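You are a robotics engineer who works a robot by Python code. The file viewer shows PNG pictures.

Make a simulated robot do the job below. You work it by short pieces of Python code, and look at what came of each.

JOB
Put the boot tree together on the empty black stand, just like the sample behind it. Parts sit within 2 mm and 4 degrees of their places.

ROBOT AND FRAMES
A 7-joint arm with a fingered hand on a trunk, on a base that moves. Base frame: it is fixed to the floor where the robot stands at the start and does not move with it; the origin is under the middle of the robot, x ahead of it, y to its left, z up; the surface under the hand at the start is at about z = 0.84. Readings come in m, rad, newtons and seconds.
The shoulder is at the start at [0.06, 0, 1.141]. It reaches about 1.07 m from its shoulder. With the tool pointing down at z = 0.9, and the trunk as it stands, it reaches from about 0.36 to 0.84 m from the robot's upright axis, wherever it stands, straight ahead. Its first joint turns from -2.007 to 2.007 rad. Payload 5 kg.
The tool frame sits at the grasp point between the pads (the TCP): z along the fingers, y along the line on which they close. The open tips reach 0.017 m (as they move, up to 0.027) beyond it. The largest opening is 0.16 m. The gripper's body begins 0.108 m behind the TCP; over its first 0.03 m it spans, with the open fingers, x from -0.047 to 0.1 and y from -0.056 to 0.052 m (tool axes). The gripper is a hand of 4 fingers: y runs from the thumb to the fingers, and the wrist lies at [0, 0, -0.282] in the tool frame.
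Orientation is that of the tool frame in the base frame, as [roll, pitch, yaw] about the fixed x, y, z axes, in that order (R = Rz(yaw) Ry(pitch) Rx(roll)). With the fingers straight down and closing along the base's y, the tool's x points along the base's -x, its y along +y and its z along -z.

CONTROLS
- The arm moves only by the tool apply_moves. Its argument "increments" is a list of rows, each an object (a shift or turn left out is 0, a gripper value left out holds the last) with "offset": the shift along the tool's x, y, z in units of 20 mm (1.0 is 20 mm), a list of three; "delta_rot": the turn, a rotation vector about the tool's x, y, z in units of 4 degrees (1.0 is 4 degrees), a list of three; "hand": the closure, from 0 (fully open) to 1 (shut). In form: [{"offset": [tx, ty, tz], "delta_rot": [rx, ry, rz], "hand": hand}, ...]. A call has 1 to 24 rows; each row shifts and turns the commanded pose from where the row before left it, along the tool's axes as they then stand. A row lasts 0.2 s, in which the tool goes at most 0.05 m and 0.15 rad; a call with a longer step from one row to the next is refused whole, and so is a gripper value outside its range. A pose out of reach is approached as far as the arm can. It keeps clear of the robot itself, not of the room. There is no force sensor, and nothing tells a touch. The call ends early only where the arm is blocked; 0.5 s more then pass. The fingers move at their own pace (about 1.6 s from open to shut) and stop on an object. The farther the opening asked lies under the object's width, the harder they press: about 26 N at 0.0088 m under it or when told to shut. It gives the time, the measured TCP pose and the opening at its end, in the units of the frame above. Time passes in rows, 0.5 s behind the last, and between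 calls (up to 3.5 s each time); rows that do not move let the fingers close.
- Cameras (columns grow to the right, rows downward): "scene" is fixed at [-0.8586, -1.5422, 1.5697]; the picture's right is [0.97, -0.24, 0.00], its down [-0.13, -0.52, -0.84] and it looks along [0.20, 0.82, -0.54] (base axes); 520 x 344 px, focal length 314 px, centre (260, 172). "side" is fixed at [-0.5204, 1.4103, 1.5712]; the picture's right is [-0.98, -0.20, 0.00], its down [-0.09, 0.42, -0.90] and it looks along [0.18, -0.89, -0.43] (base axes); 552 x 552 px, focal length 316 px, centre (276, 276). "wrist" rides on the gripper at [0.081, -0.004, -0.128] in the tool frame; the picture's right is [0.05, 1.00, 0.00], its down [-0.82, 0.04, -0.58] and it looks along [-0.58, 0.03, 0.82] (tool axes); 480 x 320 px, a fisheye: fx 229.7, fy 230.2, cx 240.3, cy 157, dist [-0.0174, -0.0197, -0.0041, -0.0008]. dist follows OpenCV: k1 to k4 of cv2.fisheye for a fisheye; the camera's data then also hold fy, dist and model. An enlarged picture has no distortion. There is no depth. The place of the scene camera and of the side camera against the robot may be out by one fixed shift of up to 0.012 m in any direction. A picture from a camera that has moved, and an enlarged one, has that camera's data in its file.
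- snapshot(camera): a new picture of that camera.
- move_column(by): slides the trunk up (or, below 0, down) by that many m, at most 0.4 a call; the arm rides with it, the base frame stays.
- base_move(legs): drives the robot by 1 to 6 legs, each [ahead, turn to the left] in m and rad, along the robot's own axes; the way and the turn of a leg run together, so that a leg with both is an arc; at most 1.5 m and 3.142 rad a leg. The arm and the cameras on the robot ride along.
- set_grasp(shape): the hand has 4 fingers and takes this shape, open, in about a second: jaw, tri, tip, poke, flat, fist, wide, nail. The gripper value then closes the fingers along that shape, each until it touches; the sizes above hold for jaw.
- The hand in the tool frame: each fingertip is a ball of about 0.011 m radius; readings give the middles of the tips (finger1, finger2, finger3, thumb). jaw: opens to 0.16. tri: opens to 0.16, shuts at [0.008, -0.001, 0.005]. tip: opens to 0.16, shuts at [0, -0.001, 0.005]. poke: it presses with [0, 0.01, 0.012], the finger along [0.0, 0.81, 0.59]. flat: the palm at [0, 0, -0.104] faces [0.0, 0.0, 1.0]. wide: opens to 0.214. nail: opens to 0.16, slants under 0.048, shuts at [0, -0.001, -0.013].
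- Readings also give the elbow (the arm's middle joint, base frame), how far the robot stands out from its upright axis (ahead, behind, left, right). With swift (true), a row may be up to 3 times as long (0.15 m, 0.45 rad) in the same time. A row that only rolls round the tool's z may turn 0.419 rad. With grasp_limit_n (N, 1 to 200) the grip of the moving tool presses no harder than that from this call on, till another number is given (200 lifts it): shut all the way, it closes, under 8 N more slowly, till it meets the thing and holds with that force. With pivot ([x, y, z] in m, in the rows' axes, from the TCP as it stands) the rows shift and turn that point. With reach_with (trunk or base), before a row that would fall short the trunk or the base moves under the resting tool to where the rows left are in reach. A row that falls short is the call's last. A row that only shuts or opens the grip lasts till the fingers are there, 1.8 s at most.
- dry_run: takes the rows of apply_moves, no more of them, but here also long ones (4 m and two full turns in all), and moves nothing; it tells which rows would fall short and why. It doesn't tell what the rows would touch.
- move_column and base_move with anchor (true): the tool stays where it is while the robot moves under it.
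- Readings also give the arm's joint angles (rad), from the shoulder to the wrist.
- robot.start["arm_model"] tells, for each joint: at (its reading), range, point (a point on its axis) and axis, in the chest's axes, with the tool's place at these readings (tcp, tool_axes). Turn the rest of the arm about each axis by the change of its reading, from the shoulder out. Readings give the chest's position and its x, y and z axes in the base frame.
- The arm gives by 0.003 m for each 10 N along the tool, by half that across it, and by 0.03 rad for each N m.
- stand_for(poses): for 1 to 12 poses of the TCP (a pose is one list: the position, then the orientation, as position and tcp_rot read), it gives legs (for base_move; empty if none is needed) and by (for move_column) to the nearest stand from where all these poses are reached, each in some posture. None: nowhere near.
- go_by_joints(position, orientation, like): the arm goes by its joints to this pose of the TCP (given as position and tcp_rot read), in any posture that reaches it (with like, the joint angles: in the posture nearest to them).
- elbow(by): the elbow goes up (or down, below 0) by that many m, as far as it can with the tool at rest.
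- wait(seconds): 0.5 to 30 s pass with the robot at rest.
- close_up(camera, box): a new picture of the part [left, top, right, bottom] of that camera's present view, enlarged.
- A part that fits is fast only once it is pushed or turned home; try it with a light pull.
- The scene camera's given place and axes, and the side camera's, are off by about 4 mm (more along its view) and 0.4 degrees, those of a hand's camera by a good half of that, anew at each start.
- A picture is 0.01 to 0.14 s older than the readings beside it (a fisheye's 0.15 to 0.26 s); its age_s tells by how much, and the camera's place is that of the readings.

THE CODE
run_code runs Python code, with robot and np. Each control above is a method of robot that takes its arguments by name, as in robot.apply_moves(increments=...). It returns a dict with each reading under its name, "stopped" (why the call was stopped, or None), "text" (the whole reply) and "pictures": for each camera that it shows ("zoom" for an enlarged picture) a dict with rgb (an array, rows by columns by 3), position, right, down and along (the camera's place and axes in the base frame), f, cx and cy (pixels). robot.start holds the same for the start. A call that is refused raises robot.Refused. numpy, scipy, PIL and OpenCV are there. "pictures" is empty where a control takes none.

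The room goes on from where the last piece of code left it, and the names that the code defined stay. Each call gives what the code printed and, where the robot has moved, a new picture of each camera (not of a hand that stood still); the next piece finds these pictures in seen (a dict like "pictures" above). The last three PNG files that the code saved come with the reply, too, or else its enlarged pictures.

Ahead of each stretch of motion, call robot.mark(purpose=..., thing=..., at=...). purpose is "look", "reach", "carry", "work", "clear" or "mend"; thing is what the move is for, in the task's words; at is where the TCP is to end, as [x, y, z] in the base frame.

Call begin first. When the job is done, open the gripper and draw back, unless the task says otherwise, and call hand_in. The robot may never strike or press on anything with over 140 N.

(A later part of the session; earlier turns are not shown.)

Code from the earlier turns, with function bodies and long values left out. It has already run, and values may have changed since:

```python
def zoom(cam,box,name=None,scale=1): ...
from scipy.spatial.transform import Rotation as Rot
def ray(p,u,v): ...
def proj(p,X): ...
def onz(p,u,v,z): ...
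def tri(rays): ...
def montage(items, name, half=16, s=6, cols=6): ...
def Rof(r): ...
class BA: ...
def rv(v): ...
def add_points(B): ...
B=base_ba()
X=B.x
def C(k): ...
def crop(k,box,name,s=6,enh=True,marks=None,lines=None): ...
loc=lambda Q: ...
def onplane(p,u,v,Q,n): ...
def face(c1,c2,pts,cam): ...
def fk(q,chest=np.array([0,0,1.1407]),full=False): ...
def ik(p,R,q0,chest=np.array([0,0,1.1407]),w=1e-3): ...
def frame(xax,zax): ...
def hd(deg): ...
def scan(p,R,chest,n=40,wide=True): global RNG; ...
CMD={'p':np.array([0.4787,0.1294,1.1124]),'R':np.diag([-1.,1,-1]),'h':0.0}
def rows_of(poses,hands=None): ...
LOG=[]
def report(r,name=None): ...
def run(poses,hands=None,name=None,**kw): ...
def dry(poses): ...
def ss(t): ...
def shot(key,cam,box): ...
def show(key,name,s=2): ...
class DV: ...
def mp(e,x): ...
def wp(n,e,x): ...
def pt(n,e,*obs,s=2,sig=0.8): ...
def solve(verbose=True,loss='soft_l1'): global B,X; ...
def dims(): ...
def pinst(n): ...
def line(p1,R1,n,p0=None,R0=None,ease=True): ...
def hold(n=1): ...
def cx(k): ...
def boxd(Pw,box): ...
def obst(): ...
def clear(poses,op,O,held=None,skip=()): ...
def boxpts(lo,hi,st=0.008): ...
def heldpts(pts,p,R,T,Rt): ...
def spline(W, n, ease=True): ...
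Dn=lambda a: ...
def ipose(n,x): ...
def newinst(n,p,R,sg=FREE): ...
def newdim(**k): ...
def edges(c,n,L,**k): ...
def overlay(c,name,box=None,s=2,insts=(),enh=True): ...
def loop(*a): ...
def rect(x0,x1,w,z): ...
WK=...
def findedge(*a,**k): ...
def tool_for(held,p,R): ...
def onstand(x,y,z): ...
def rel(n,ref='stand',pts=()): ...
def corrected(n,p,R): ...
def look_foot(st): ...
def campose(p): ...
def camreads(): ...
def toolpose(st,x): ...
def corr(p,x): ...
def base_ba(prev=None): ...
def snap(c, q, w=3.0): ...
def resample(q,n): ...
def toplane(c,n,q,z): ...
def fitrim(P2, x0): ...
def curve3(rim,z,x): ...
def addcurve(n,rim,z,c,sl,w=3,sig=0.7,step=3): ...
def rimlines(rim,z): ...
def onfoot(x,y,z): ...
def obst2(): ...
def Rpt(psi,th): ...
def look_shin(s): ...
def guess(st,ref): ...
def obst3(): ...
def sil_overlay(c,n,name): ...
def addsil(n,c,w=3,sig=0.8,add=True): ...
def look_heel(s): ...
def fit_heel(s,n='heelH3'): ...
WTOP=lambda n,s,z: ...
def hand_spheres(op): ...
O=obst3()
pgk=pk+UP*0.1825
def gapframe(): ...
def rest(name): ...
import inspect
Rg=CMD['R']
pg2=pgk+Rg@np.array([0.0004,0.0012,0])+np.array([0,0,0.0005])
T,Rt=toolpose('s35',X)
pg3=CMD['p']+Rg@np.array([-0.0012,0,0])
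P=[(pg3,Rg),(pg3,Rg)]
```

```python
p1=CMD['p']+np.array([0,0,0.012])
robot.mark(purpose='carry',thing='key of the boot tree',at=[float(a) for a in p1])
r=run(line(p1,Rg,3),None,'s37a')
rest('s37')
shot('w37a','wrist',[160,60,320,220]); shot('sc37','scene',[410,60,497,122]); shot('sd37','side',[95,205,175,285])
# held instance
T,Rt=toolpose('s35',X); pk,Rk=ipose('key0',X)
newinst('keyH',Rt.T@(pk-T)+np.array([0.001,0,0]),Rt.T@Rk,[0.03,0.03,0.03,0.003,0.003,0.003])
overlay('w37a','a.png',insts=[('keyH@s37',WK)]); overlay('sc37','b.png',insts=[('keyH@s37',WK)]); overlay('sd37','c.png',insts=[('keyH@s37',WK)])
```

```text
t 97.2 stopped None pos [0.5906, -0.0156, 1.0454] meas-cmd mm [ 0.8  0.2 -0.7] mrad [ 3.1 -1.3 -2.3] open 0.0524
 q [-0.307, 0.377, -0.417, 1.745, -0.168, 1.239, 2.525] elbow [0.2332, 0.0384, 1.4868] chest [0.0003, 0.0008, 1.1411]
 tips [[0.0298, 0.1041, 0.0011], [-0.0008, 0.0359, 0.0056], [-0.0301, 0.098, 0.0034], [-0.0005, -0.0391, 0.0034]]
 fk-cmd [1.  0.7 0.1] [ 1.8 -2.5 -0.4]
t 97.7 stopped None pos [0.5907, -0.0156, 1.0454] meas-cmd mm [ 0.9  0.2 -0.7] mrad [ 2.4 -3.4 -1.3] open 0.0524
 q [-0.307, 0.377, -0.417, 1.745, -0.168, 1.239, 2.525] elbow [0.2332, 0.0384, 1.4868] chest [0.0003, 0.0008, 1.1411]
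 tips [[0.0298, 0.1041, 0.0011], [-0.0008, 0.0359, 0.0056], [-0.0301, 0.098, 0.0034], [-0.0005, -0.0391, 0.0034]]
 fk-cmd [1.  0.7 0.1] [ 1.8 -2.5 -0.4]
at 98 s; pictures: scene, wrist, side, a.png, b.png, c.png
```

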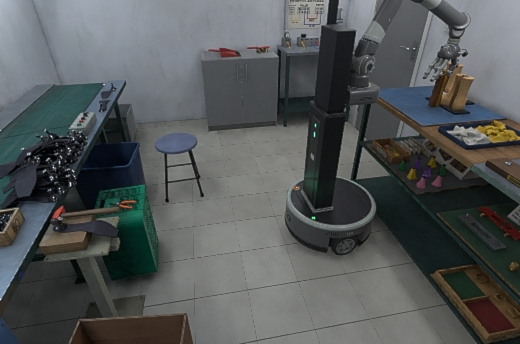

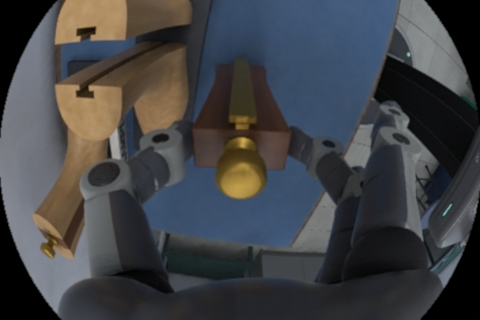

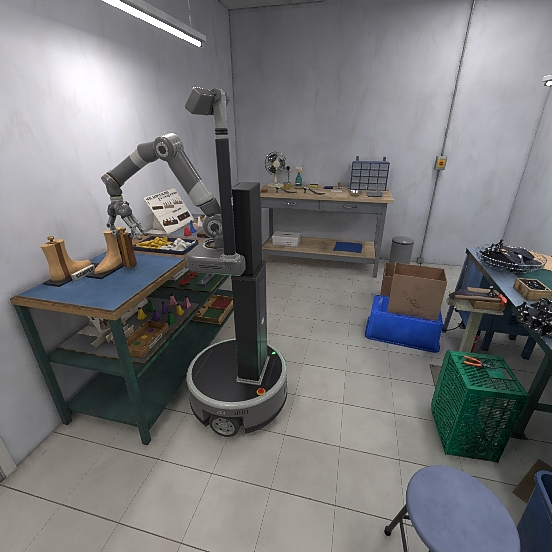

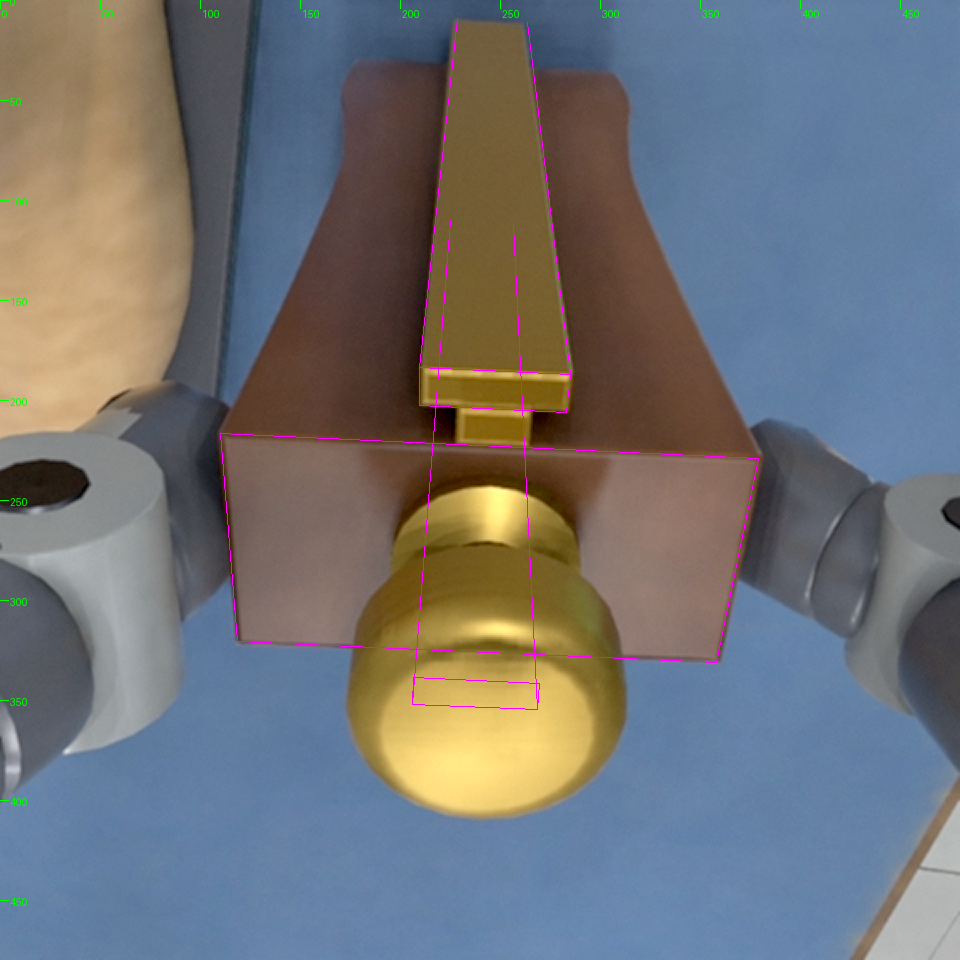

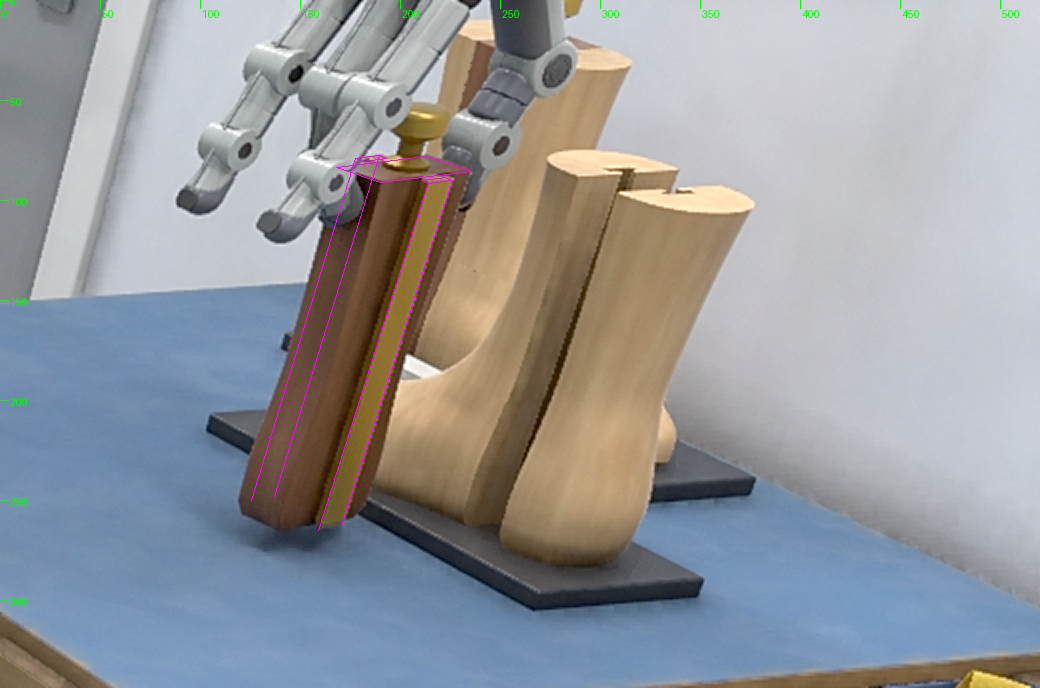

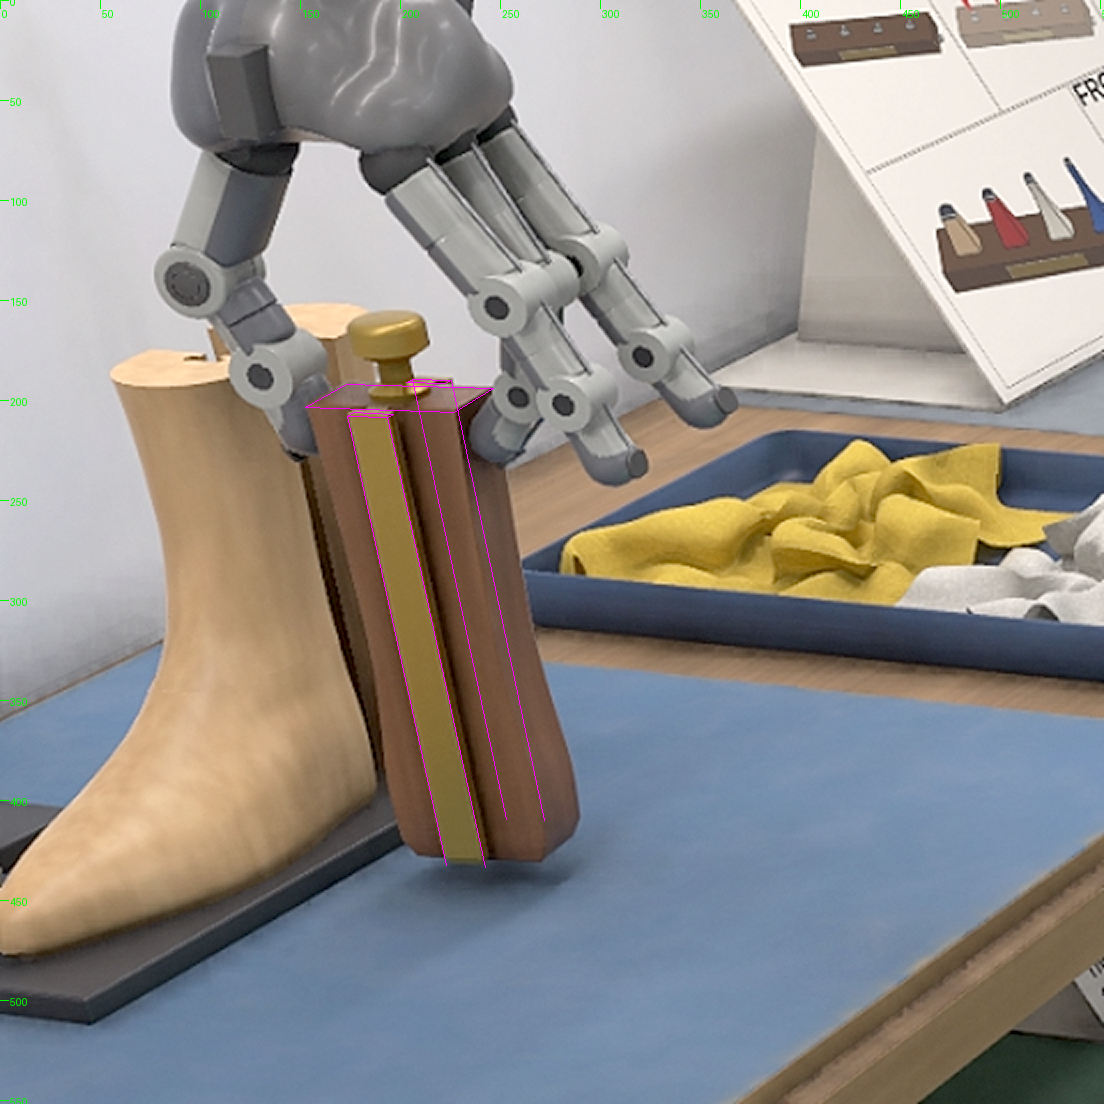

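```python
n='keyH@s37'
pt(n,'-kt,-sw,H',('w37a',221,435)); pt(n,'-kt,sw,H',('w37a',761,457)); pt(n,'kt,sw,H',('w37a',719,662)); pt(n,'kt,-sw,H',('w37a',237,641))
pt(n,'-kt-rd1,-rw,H',('w37a',421,368),sig=1.2); pt(n,'-kt-rd1,rw,H',('w37a',572,373),sig=1.2)
RAILm=[('-kt-rd1,rw,10','-kt-rd1,rw,H-3'),('-kt-rd1,-rw,10','-kt-rd1,-rw,H-3')]
RAILp=[('kt+rd1,rw,10','kt+rd1,rw,H-3'),('kt+rd1,-rw,10','kt+rd1,-rw,H-3')]
edges('w37a',n,RAILm,w=3,sig=1.0)
edges('sc37',n,RAILm,w=2,sig=0.8)
edges('sd37',n,RAILp,w=2,sig=0.8)
solve(verbose=False)
p,R=ipose('keyH',X); print('keyH',(p*1000).round(2),np.degrees(Rot.from_matrix(R@np.diag([-1,1,-1.])).as_rotvec()).round(2))
pinst(n)
crop('sd37',(180,380,320,460),'a.png',s=7,lines=[((255,0,255),[wp(n,a,X),wp(n,b,X)]) for a,b in WK])
crop('sc37',(100,220,220,300),'b.png',s=8,lines=[((255,0,255),[wp(n,a,X),wp(n,b,X)]) for a,b in WK])
shot('w37b','wrist',[210,45,270,105])
overlay('w37b','c.png',insts=[(n,WK)])
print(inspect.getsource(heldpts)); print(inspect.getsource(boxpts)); print(O.keys())
```

```text
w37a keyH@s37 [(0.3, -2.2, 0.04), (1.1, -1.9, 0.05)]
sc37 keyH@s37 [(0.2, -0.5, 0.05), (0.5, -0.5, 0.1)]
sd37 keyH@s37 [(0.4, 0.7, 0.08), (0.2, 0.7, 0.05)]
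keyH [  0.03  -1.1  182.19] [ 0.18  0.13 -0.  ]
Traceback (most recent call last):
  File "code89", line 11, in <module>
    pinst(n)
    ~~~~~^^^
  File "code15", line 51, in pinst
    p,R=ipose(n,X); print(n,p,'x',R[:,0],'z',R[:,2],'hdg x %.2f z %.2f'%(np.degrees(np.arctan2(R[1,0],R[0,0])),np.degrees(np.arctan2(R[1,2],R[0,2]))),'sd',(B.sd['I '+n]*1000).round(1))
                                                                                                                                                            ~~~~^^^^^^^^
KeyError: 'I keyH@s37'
at 98 s; pictures: none, as the robot has not moved
```

```python
print(B.sd['I keyH']*1000)
crop('sd37',(180,380,320,460),'a.png',s=7,lines=[((255,0,255),[wp(n,a,X),wp(n,b,X)]) for a,b in WK])
crop('sc37',(100,220,220,300),'b.png',s=8,lines=[((255,0,255),[wp(n,a,X),wp(n,b,X)]) for a,b in WK])
shot('w37b','wrist',[210,45,270,105])
overlay('w37b','c.png',insts=[(n,WK)])
print(O.keys())
```

```text
[2.4145 4.6934 3.368  0.8881 0.4401 0.443 ]
dict_keys(['key', 'sample', 'stand', 'pegs', 'tray', 'table', 'foot', 'shinS', 'heelS'])
at 98 s; pictures: a.png, b.png, c.png
```

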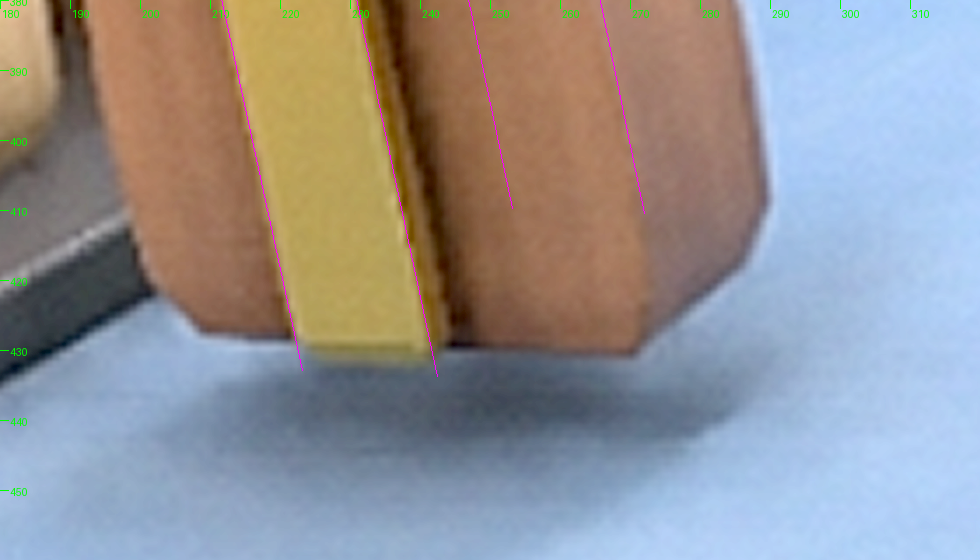

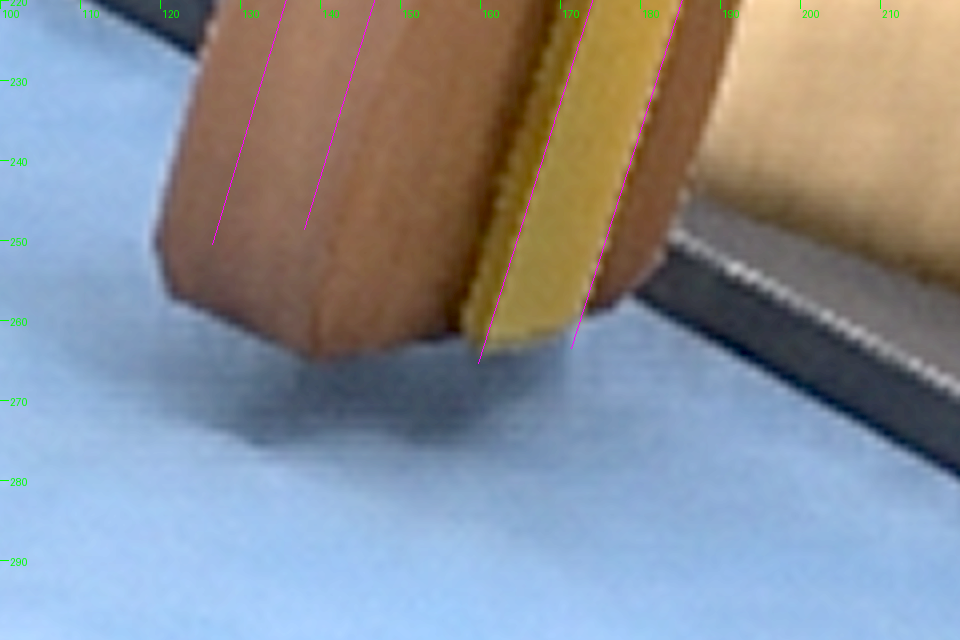

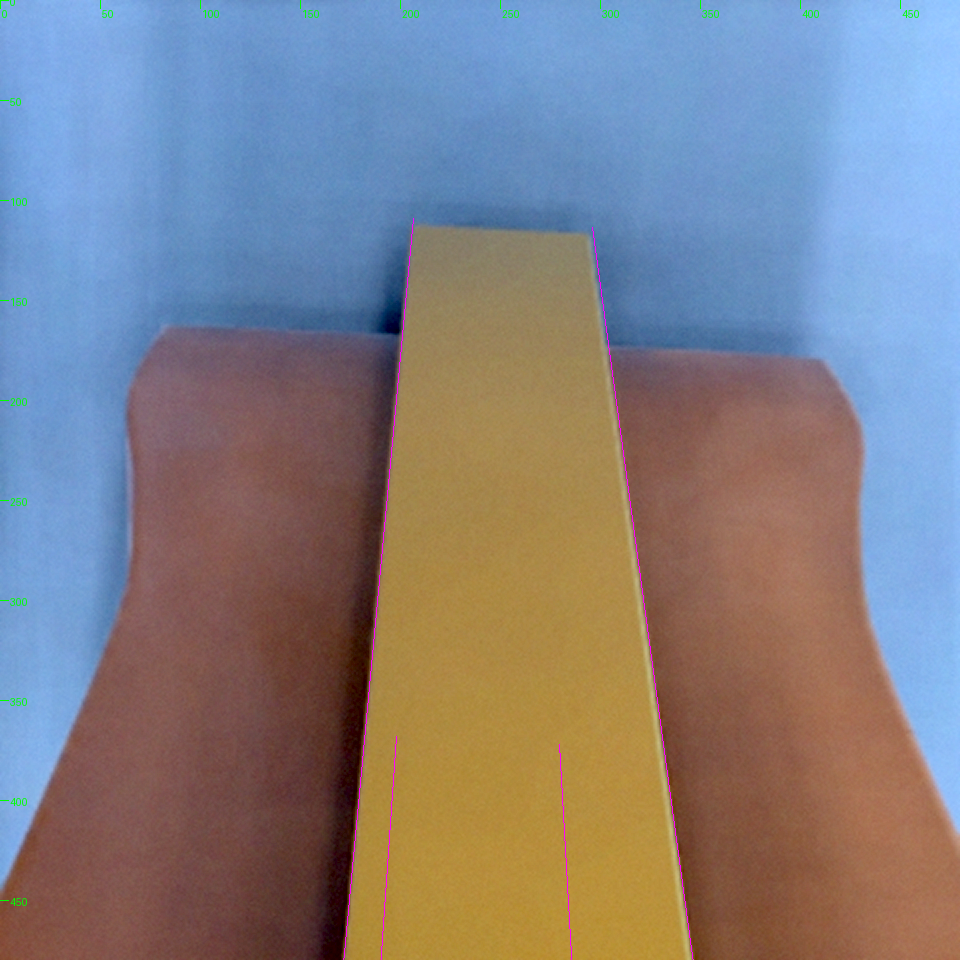

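```python
pG,RG=gapframe(); print(pG,np.degrees(np.arctan2(RG[1,0],RG[0,0])))
for nme,es in (('heelS',['0,0,H','-6.3,0,H','0,sw,H','0,-sw,H']),('shinS',['0,0,H-fh','6.3,0,H-fh','0,sw,H-fh','0,-sw,H-fh'])):
    print(nme,[(RG.T@(wp(nme,e,X)-pG)*1000).round(2) for e in es])
RK=rv(np.array([0,0,np.radians(-0.3)]))@RG
ph_,Rh_=tool_for('keyH',pG+np.array([0,0,0.006]),RK)
print(ph_,Rh_)
p0=CMD['p']; R0=CMD['R']
def Rb(t): return rv(Rot.from_matrix(Rh_@R0.T).as_rotvec()*t)@R0
W=[(1.0,np.array([p0[0],p0[1]-0.006,1.15]),Rb(0.2)),(1.75,np.array([p0[0]+0.014,p0[1]-0.026,1.235]),Rb(0.6)),(2.3,np.array([p0[0]+0.055,p0[1]-0.042,1.258]),Rb(0.9)),(2.9,ph_+np.array([-0.006,0,0.011]),Rh_),(3.3,ph_,Rh_)]
P=spline(W,22)
print(np.round([np.linalg.norm(b[0]-a[0])*1000 for a,b in zip([(p0,R0)]+P,P)],1))
pk,Rk=ipose('keyH',X)
kp=boxpts(np.array([-0.024,-0.0325,0]),np.array([0.024,0.0325,0.19]))
held=np.c_[pk+kp@Rk.T,np.zeros(len(kp))]
clear(P,0.056,O,held=held,skip=('key',))
for p,R in P: print((p*1000).round(1),end=' ')
print(); dry(P)
```

```text
[ 0.6963 -0.0651  1.0534] 87.59338718179964
heelS [array([-14.77,   0.78,   0.13]), array([-21.07,   0.82,   0.12]), array([-14.56,  30.68,   0.06]), array([-14.98, -29.12,   0.21])]
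shinS [array([14.77, -0.87, -0.13]), array([21.07, -0.82, -0.12]), array([14.56, 29.03, -0.15]), array([ 14.98, -30.77,  -0.11])]
[ 0.6957 -0.0655  1.2415] [[-0.0473 -0.9989 -0.003 ]
 [-0.9989  0.0473  0.0025]
 [-0.0023  0.0031 -1.    ]]
[ 8.4 10.4 12.2 13.9 15.5 16.9 18.1 19.9 23.8 24.5 21.1 15.3 18.  18.  14.7 15.5 13.7  8.8  4.1  3.9  3.5  2.9]
hand-shinS 17@0; hand-heelS 60@0; held-stand 22@0; held-table 16@0; held-foot 40@0; held-shinS 6@21; held-heelS 6@21
[ 589.8  -15.9 1054.5] [ 589.8  -16.1 1064.9] [ 589.8  -16.5 1077.1] [ 589.8  -17.2 1090.9] [ 589.8  -18.2 1106.4] [ 589.8  -19.5 1123.2] [ 589.8  -21.  1141.3] [ 590.1  -23.1 1161.1] [ 592.2  -27.3 1184.4] [ 595.9  -32.9 1208. ] [ 600.8  -38.9 1227.6] [ 607.6  -44.4 1240.2] [ 621.1  -50.4 1250.5] [ 637.1  -55.7 1257. ] [ 651.3  -59.3 1257.9] [ 666.5  -62.2 1256.8] [ 679.9  -64.4 1255.1] [ 688.4  -65.4 1253.2] [ 691.8  -65.5 1250.9] [ 694.1  -65.5 1247.7] [ 695.4  -65.5 1244.5] [ 695.7  -65.5 1241.5] 
max step 0.024533594192082023 0.015305670457960286 22
every row is in reach
fingertips at the last pose, as now bent (base frame): [[0.589, -0.091, 1.24], [0.66, -0.064, 1.235], [0.599, -0.031, 1.237], [0.735, -0.068, 1.237]]
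at 98 s; pictures: scene, wrist, side
```

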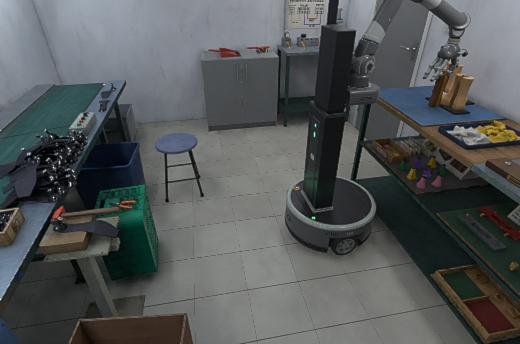

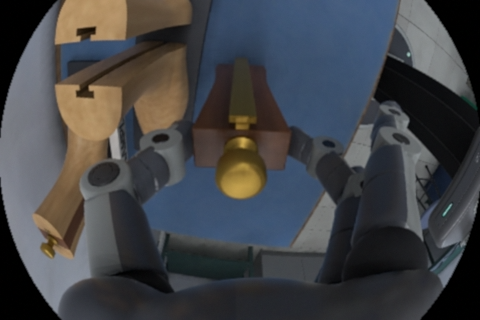

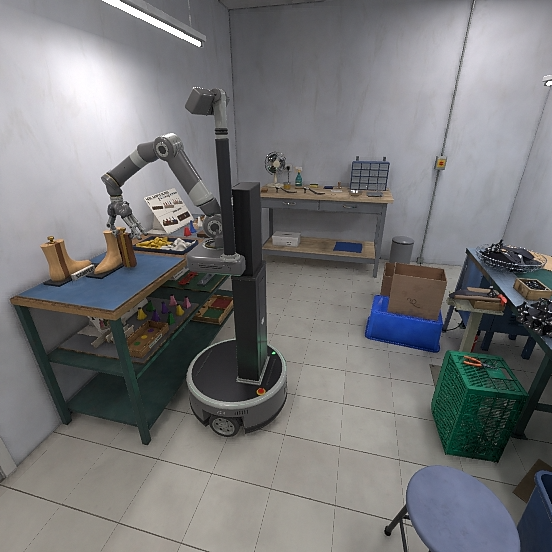

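```python
robot.mark(purpose='carry',thing='key of the boot tree',at=[float(a) for a in ph_])
r=run(P,None,'s38a')
rest('s38')
shot('w38a','wrist',[160,60,320,220]); shot('w38b','wrist',[205,35,275,105]); shot('sc38','scene',[435,48,493,86]); shot('sd38','side',[85,205,135,255])
n='keyH@s38'; TOPS=[('heelS',WTOP(0,'-','H')),('shinS',WTOP(0,'','H-fh'))]
overlay('w38b','a.png',insts=[(n,WK)]+TOPS); overlay('sc38','b.png',insts=[(n,WK)]+TOPS); overlay('sd38','c.png',insts=[(n,WK)]+TOPS)
```

```text
t 102.6 stopped None pos [0.6959, -0.065, 1.2413] meas-cmd mm [ 0.2  0.5 -0.2] mrad [-3.4 -0.3  0.1] open 0.0524
 q [-0.115, 0.644, -0.473, 0.833, -0.456, 2.128, 2.222] elbow [0.3243, 0.0106, 1.4297] chest [0.0003, 0.0007, 1.1411]
 tips [[0.0293, 0.1047, 0.0004], [-0.0008, 0.0359, 0.0056], [-0.0301, 0.098, 0.0034], [-0.0005, -0.0391, 0.0034]]
 fk-cmd [-0.1 -0.2 -0.1] [-4.1  1.4  0.7]
t 103.1 stopped None pos [0.6973, -0.0667, 1.2412] meas-cmd mm [ 1.6 -1.2 -0.3] mrad [-3.4 -0.3  0.1] open 0.0524
 q [-0.115, 0.644, -0.473, 0.831, -0.454, 2.128, 2.224] elbow [0.3243, 0.0106, 1.4297] chest [0.0004, 0.0007, 1.1411]
 tips [[0.0293, 0.1047, 0.0004], [-0.0008, 0.0359, 0.0056], [-0.0301, 0.098, 0.0034], [-0.0005, -0.0391, 0.0034]]
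 fk-cmd [0.5 0.4 0.6] [-2.7 -0.9 -0.5]
at 103 s; pictures: scene, wrist, side, a.png, b.png, c.png
```

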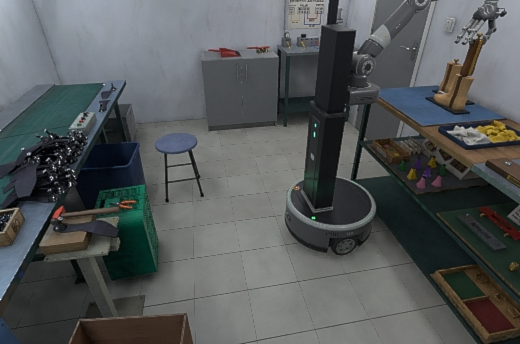

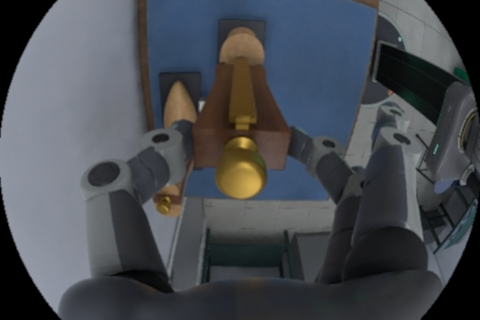

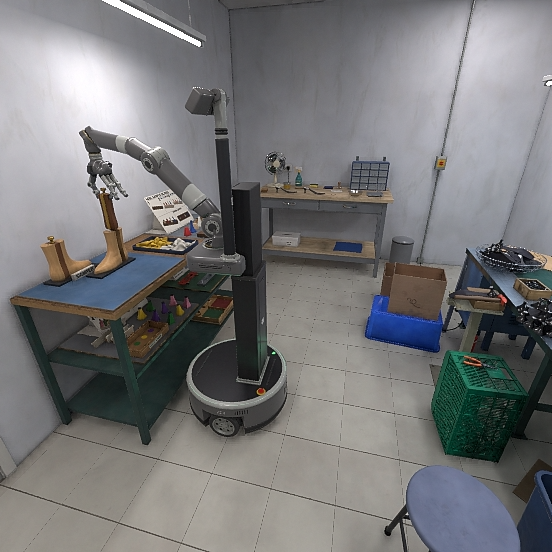

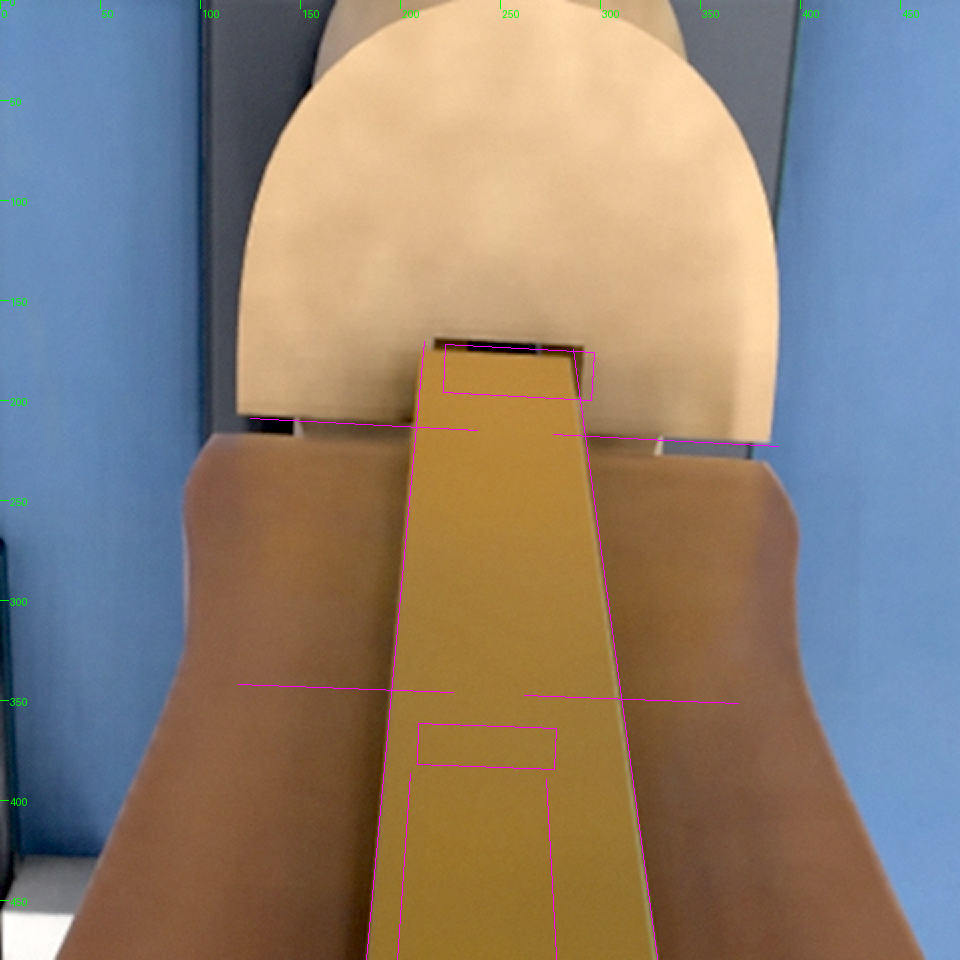

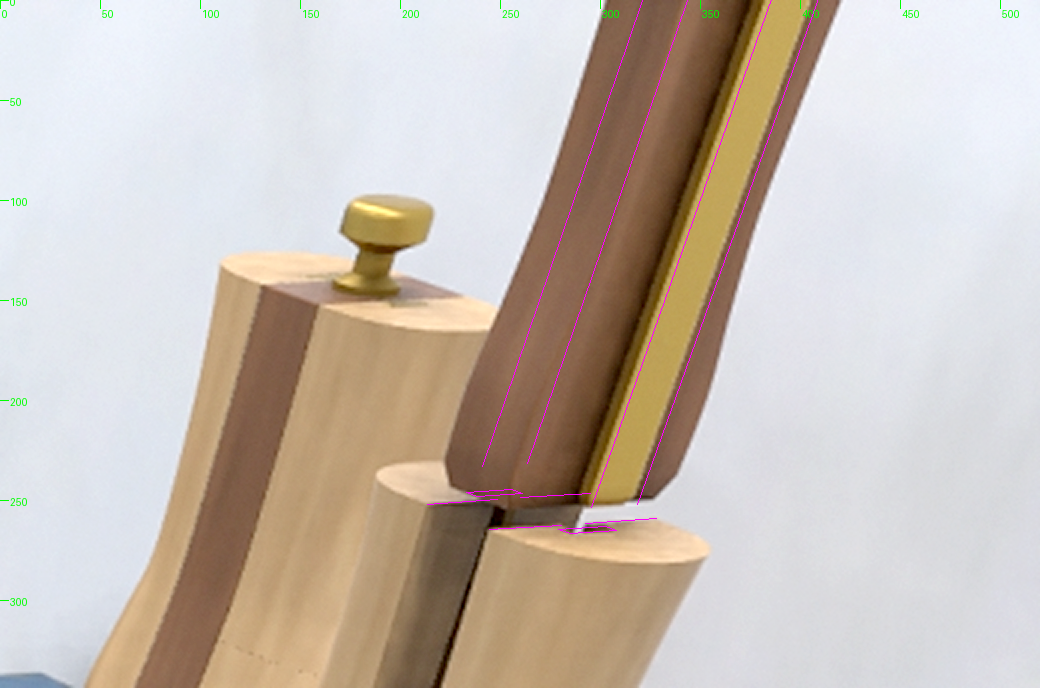

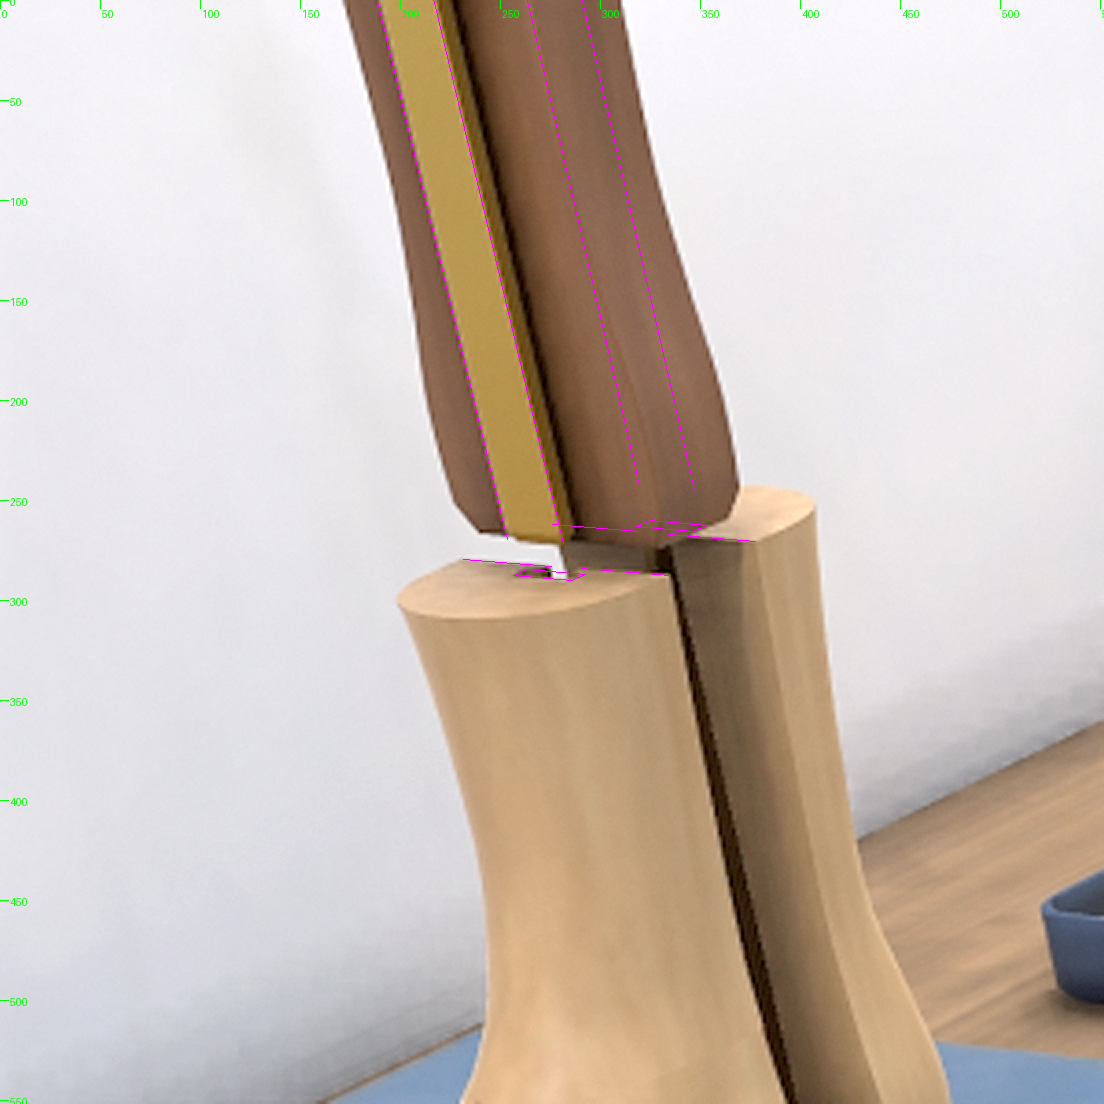

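```python
newdim('rz',5.0); newdim('kbw',27.0); newdim('kbz',1.0)
p,R=ipose('keyH',X); newinst('keyI',p,R,[0.004,0.01,0.004,0.0005,0.0005,0.0005])
n='keyI@s38'
def keybottom(n,c,a,b,d,e,sig=1.2):
    pt(n,'-kt-rd1,-rw,rz',(c,*a),sig=sig); pt(n,'-kt-rd1,rw,rz',(c,*b),sig=sig); pt(n,'-kt,-kbw,kbz',(c,*d),sig=sig); pt(n,'-kt,kbw,kbz',(c,*e),sig=sig)
keybottom('key0','w34a',(436,134),(526,137),(314,186),(641,202),0.8)
keybottom('key0','w35a',(458,28),(528,30),(358,67),(617,79),0.8)
keybottom('keyH@s37','w37b',(413,225),(591,234),(165,325),(823,360),1.5)
keybottom(n,'w38b',(422,349),(572,355),(213,434),(767,463),1.2)
for e,u,v in [('0,-sw,H',237,413),('0,sw,H',770,442),('-hd,-hw,H',433,338),('-hd,hw,H',584,346)]: pt('heelS',e,('w38b',u,v),sig=1.0)
solve(verbose=False)
overlay('w38a','a.png',insts=[(n,WK)]+TOPS)
crop('sc38',(210,220,350,290),'b.png',s=7,lines=[((255,0,255),[wp(m,a,X),wp(m,b,X)]) for m,ws in [(n,WK)]+TOPS for a,b in ws])
crop('sd38',(200,235,400,315),'c.png',s=6,lines=[((255,0,255),[wp(m,a,X),wp(m,b,X)]) for m,ws in [(n,WK)]+TOPS for a,b in ws])
print({k:round(float(X['D '+k][0]),2) for k in ['rz','kbw','kbz','kt','rw','rd1','hd','hw']})
```

```text
Traceback (most recent call last):
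  File "code93", line 1, in <module>
    newdim('rz',5.0); newdim('kbw',27.0); newdim('kbz',1.0)
    ~~~~~~^^^^^^^^^^
TypeError: newdim() takes 0 positional arguments but 2 were given
at 103 s; pictures: none, as the robot has not moved
```

```python
newdim(rz=5.0,kbw=27.0,kbz=1.0)
p,R=ipose('keyH',X); newinst('keyI',p,R,[0.004,0.01,0.004,0.0005,0.0005,0.0005])
n='keyI@s38'
def keybottom(n,c,a,b,d,e,sig=1.2):
    pt(n,'-kt-rd1,-rw,rz',(c,*a),sig=sig); pt(n,'-kt-rd1,rw,rz',(c,*b),sig=sig); pt(n,'-kt,-kbw,kbz',(c,*d),sig=sig); pt(n,'-kt,kbw,kbz',(c,*e),sig=sig)
keybottom('key0','w34a',(436,134),(526,137),(314,186),(641,202),0.8)
keybottom('key0','w35a',(458,28),(528,30),(358,67),(617,79),0.8)
keybottom('keyH@s37','w37b',(413,225),(591,234),(165,325),(823,360),1.5)
keybottom(n,'w38b',(422,349),(572,355),(213,434),(767,463),1.2)
for e,u,v in [('0,-sw,H',237,413),('0,sw,H',770,442),('-hd,-hw,H',433,338),('-hd,hw,H',584,346)]: pt('heelS',e,('w38b',u,v),sig=1.0)
solve(verbose=False)
overlay('w38a','a.png',insts=[(n,WK)]+TOPS)
crop('sc38',(210,220,350,290),'b.png',s=7,lines=[((255,0,255),[wp(m,a,X),wp(m,b,X)]) for m,ws in [(n,WK)]+TOPS for a,b in ws])
crop('sd38',(200,235,400,315),'c.png',s=6,lines=[((255,0,255),[wp(m,a,X),wp(m,b,X)]) for m,ws in [(n,WK)]+TOPS for a,b in ws])
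print({k:round(float(X['D '+k][0]),2) for k in ['rz','kbw','kbz','kt','rw','rd1','hd','hw']})
```

```text
{'rz': 6.55, 'kbw': 29.83, 'kbz': 9.04, 'kt': 14.53, 'rw': 8.05, 'rd1': 9.08, 'hd': 8.8, 'hw': 8.3}
at 103 s; pictures: a.png, b.png, c.png
```

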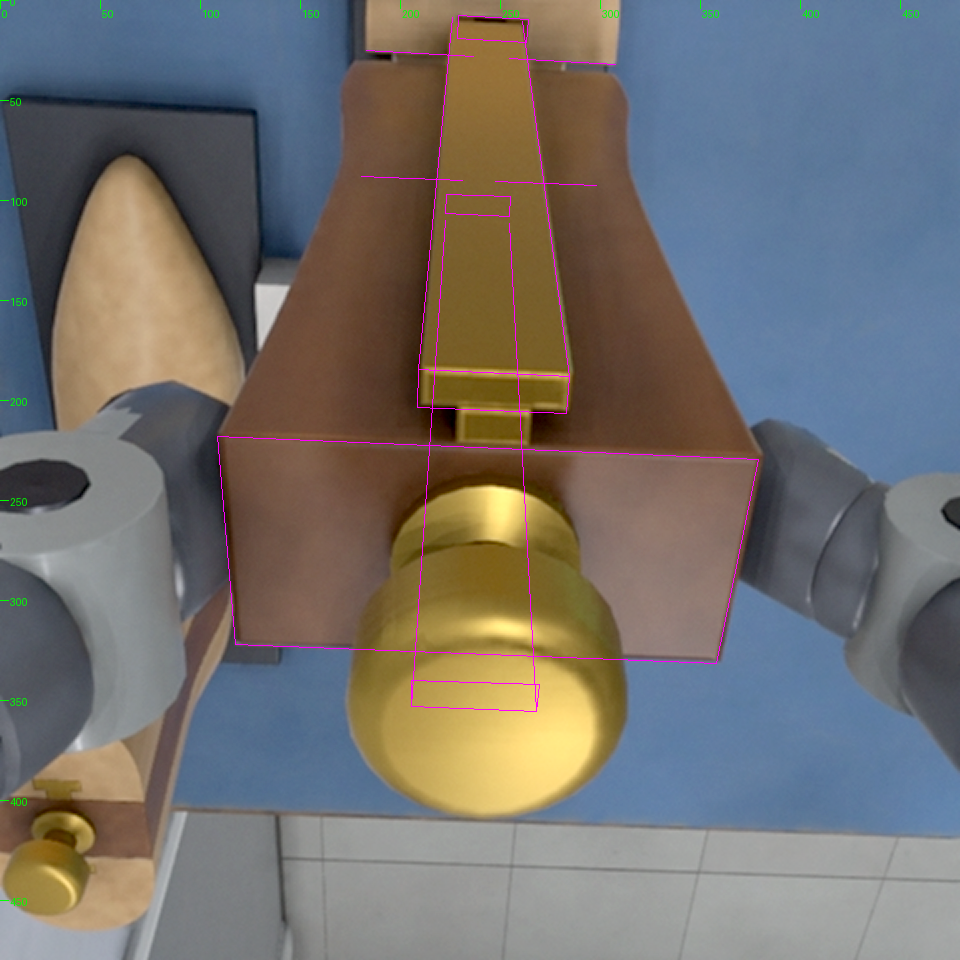

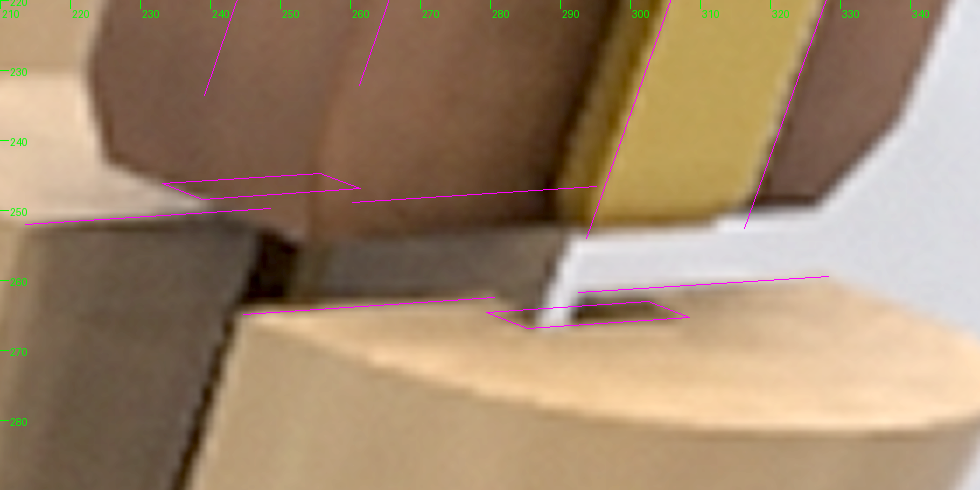

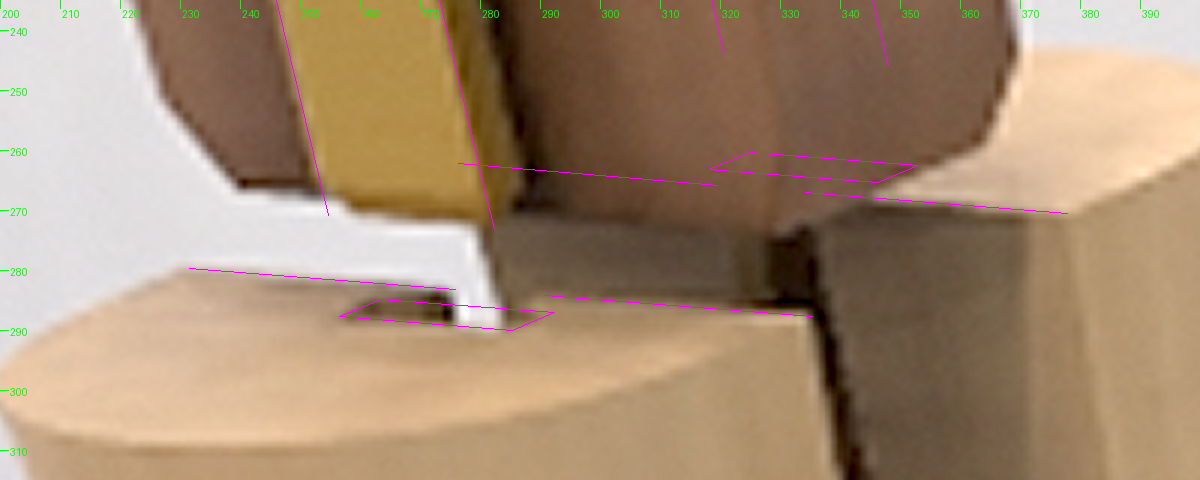

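```python
pt(n,'-kt,-sw,H',('w38a',220,435)); pt(n,'-kt,sw,H',('w38a',760,457)); pt(n,'kt,sw,H',('w38a',719,662)); pt(n,'kt,-sw,H',('w38a',236,642))
edges('sc38',n,[('-kt-rd1,rw,10','-kt-rd1,rw,110'),('-kt-rd1,-rw,10','-kt-rd1,-rw,110')],w=2.5,sig=0.8)
edges('sd38',n,[('kt+rd1,rw,10','kt+rd1,rw,110'),('kt+rd1,-rw,10','kt+rd1,-rw,110')],w=2.5,sig=0.8)
solve(verbose=False)
def keyrep(n):
    pG,RG=gapframe()
    f=lambda m,e:(RG.T@(wp(m,e,X)-pG)*1000).round(2)
    print('key bottom',f(n,'0,0,0'),'top',f(n,'0,0,H'),'deg',np.degrees(Rot.from_matrix(RG.T@ipose(n,X)[1]).as_rotvec()).round(2))
    print(' heel rail',f(n,'-kt-6.8,0,5'),'slot',f('heelS','-6.3,0,H'),'| shin rail',f(n,'kt+6.8,0,5'),'slot',f('shinS','6.3,0,H-fh'))
    return pG,RG
pG,RG=keyrep(n)
print(X['pose s38'],X['I keyI'])
T,Rt=toolpose('s38',X); print('tool true-cmd',(T-CMD['p'])*1000, Rot.from_matrix(Rt@CMD['R'].T).as_rotvec()*1000)
overlay('w38b','a.png',insts=[(n,WK)]+TOPS)
```

```text
sc38 keyI@s38 [(-1.1, -0.2, 0.06), (-0.5, -0.3, 0.1)]
sd38 keyI@s38 [(0.3, 0.7, 0.03), (-0.2, 0.8, 0.04)]
key bottom [-0.91 -0.7   5.04] top [ -0.46  -0.58 194.94] deg [-0.03  0.13 -0.26]
 heel rail [-22.21  -0.59  10.09] slot [-21.08   0.83   0.12] | shin rail [20.42 -0.79  9.99] slot [21.08 -0.83 -0.12]
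[ 0.0005  0.0007  0.0007 -0.001   0.0006 -0.0006] [ 0.0009 -0.0006  0.0002 -0.0001 -0.0002 -0.    ]
tool true-cmd [ 0.6282 -0.619  -0.981 ] [-2.8856  0.4129  0.8251]
at 103 s; pictures: a.png
```

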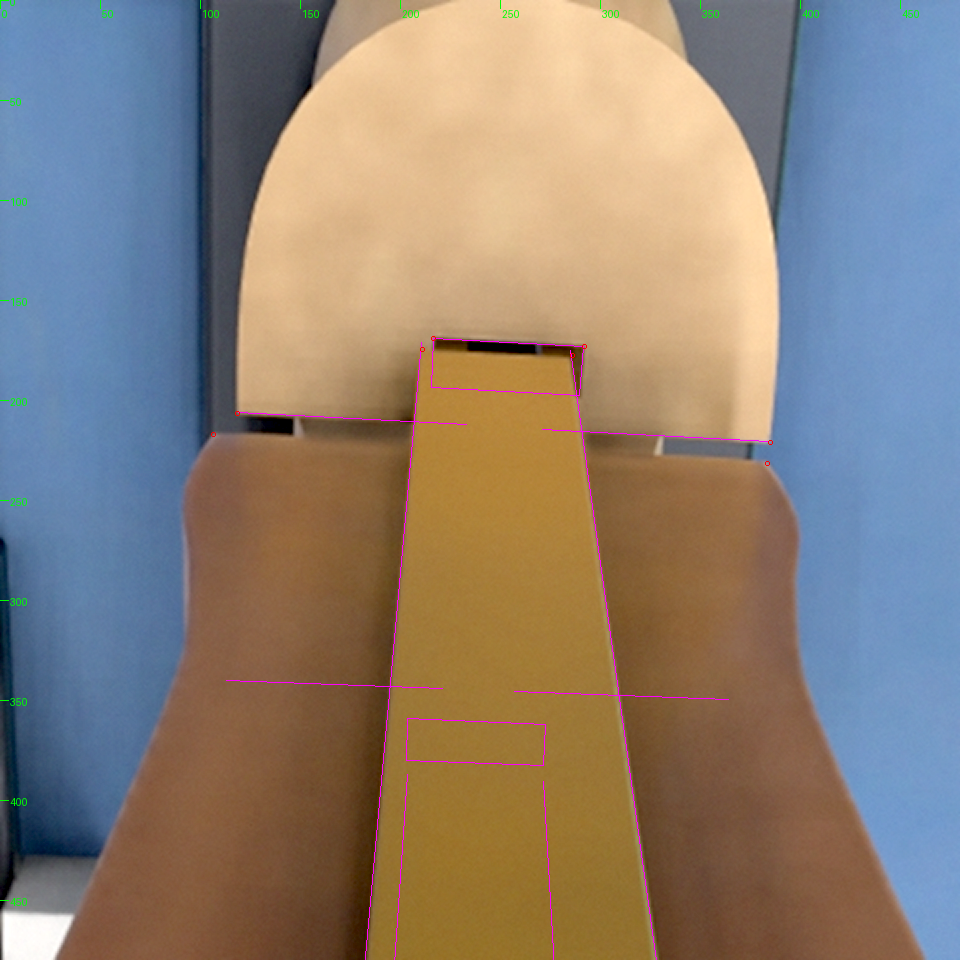

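```python
RK=rv(np.array([0,0,np.radians(-0.65)]))@RG
pc,Rc=corrected(n,pG+np.array([0,0,0.0]),RK)
print((pc-CMD['p'])*1000,Rot.from_matrix(Rc@CMD['R'].T).as_rotvec()*1000)
robot.mark(purpose='carry',thing='key of the boot tree',at=[float(a) for a in pc])
pm=pc.copy(); pm[2]=CMD['p'][2]-0.002
r=run([(pm,Rc),(pc,Rc)],None,'s39a')
rest('s39'); guess('s39','s38')
shot('w39a','wrist',[160,60,320,220]); shot('w39b','wrist',[205,35,275,105]); shot('sc39','scene',[435,48,493,86]); shot('sd39','side',[85,205,135,255])
n='keyI@s39'
overlay('w39b','a.png',insts=[(n,WK)]+TOPS); overlay('sc39','b.png',insts=[(n,WK)]+TOPS); overlay('sd39','c.png',insts=[(n,WK)]+TOPS)
```

```text
[-0.563   0.5117 -5.04  ] [ 2.3754  0.4936 -6.7621]
t 103.9 stopped None pos [0.6957, -0.0653, 1.2364] meas-cmd mm [ 0.5 -0.3 -0.1] mrad [-6.7 -0.7 -1.1] open 0.0524
 q [-0.122, 0.637, -0.475, 0.855, -0.442, 2.101, 2.244] elbow [0.321, 0.016, 1.4303] chest [0.0004, 0.0007, 1.1411]
 tips [[0.0293, 0.1047, 0.0004], [-0.0008, 0.0359, 0.0056], [-0.0301, 0.098, 0.0034], [-0.0005, -0.0391, 0.0034]]
 fk-cmd [ 0.6 -0.   1.3] [-6.8 -2.4  0.3]
t 104.4 stopped None pos [0.6959, -0.066, 1.2355] meas-cmd mm [ 0.7 -1.  -1. ] mrad [-4.7 -0.8 -1.1] open 0.0524
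 q [-0.12, 0.639, -0.475, 0.855, -0.442, 2.101, 2.244] elbow [0.3236, 0.0124, 1.4304] chest [0.0004, 0.0007, 1.1411]
 tips [[0.0293, 0.1047, 0.0004], [-0.0008, 0.0359, 0.0056], [-0.0301, 0.098, 0.0034], [-0.0005, -0.0391, 0.0034]]
 fk-cmd [ 0.6 -1.3  0.1] [-7.  -0.4 -1.7]
at 104 s; pictures: scene, wrist, side, a.png, b.png, c.png
```

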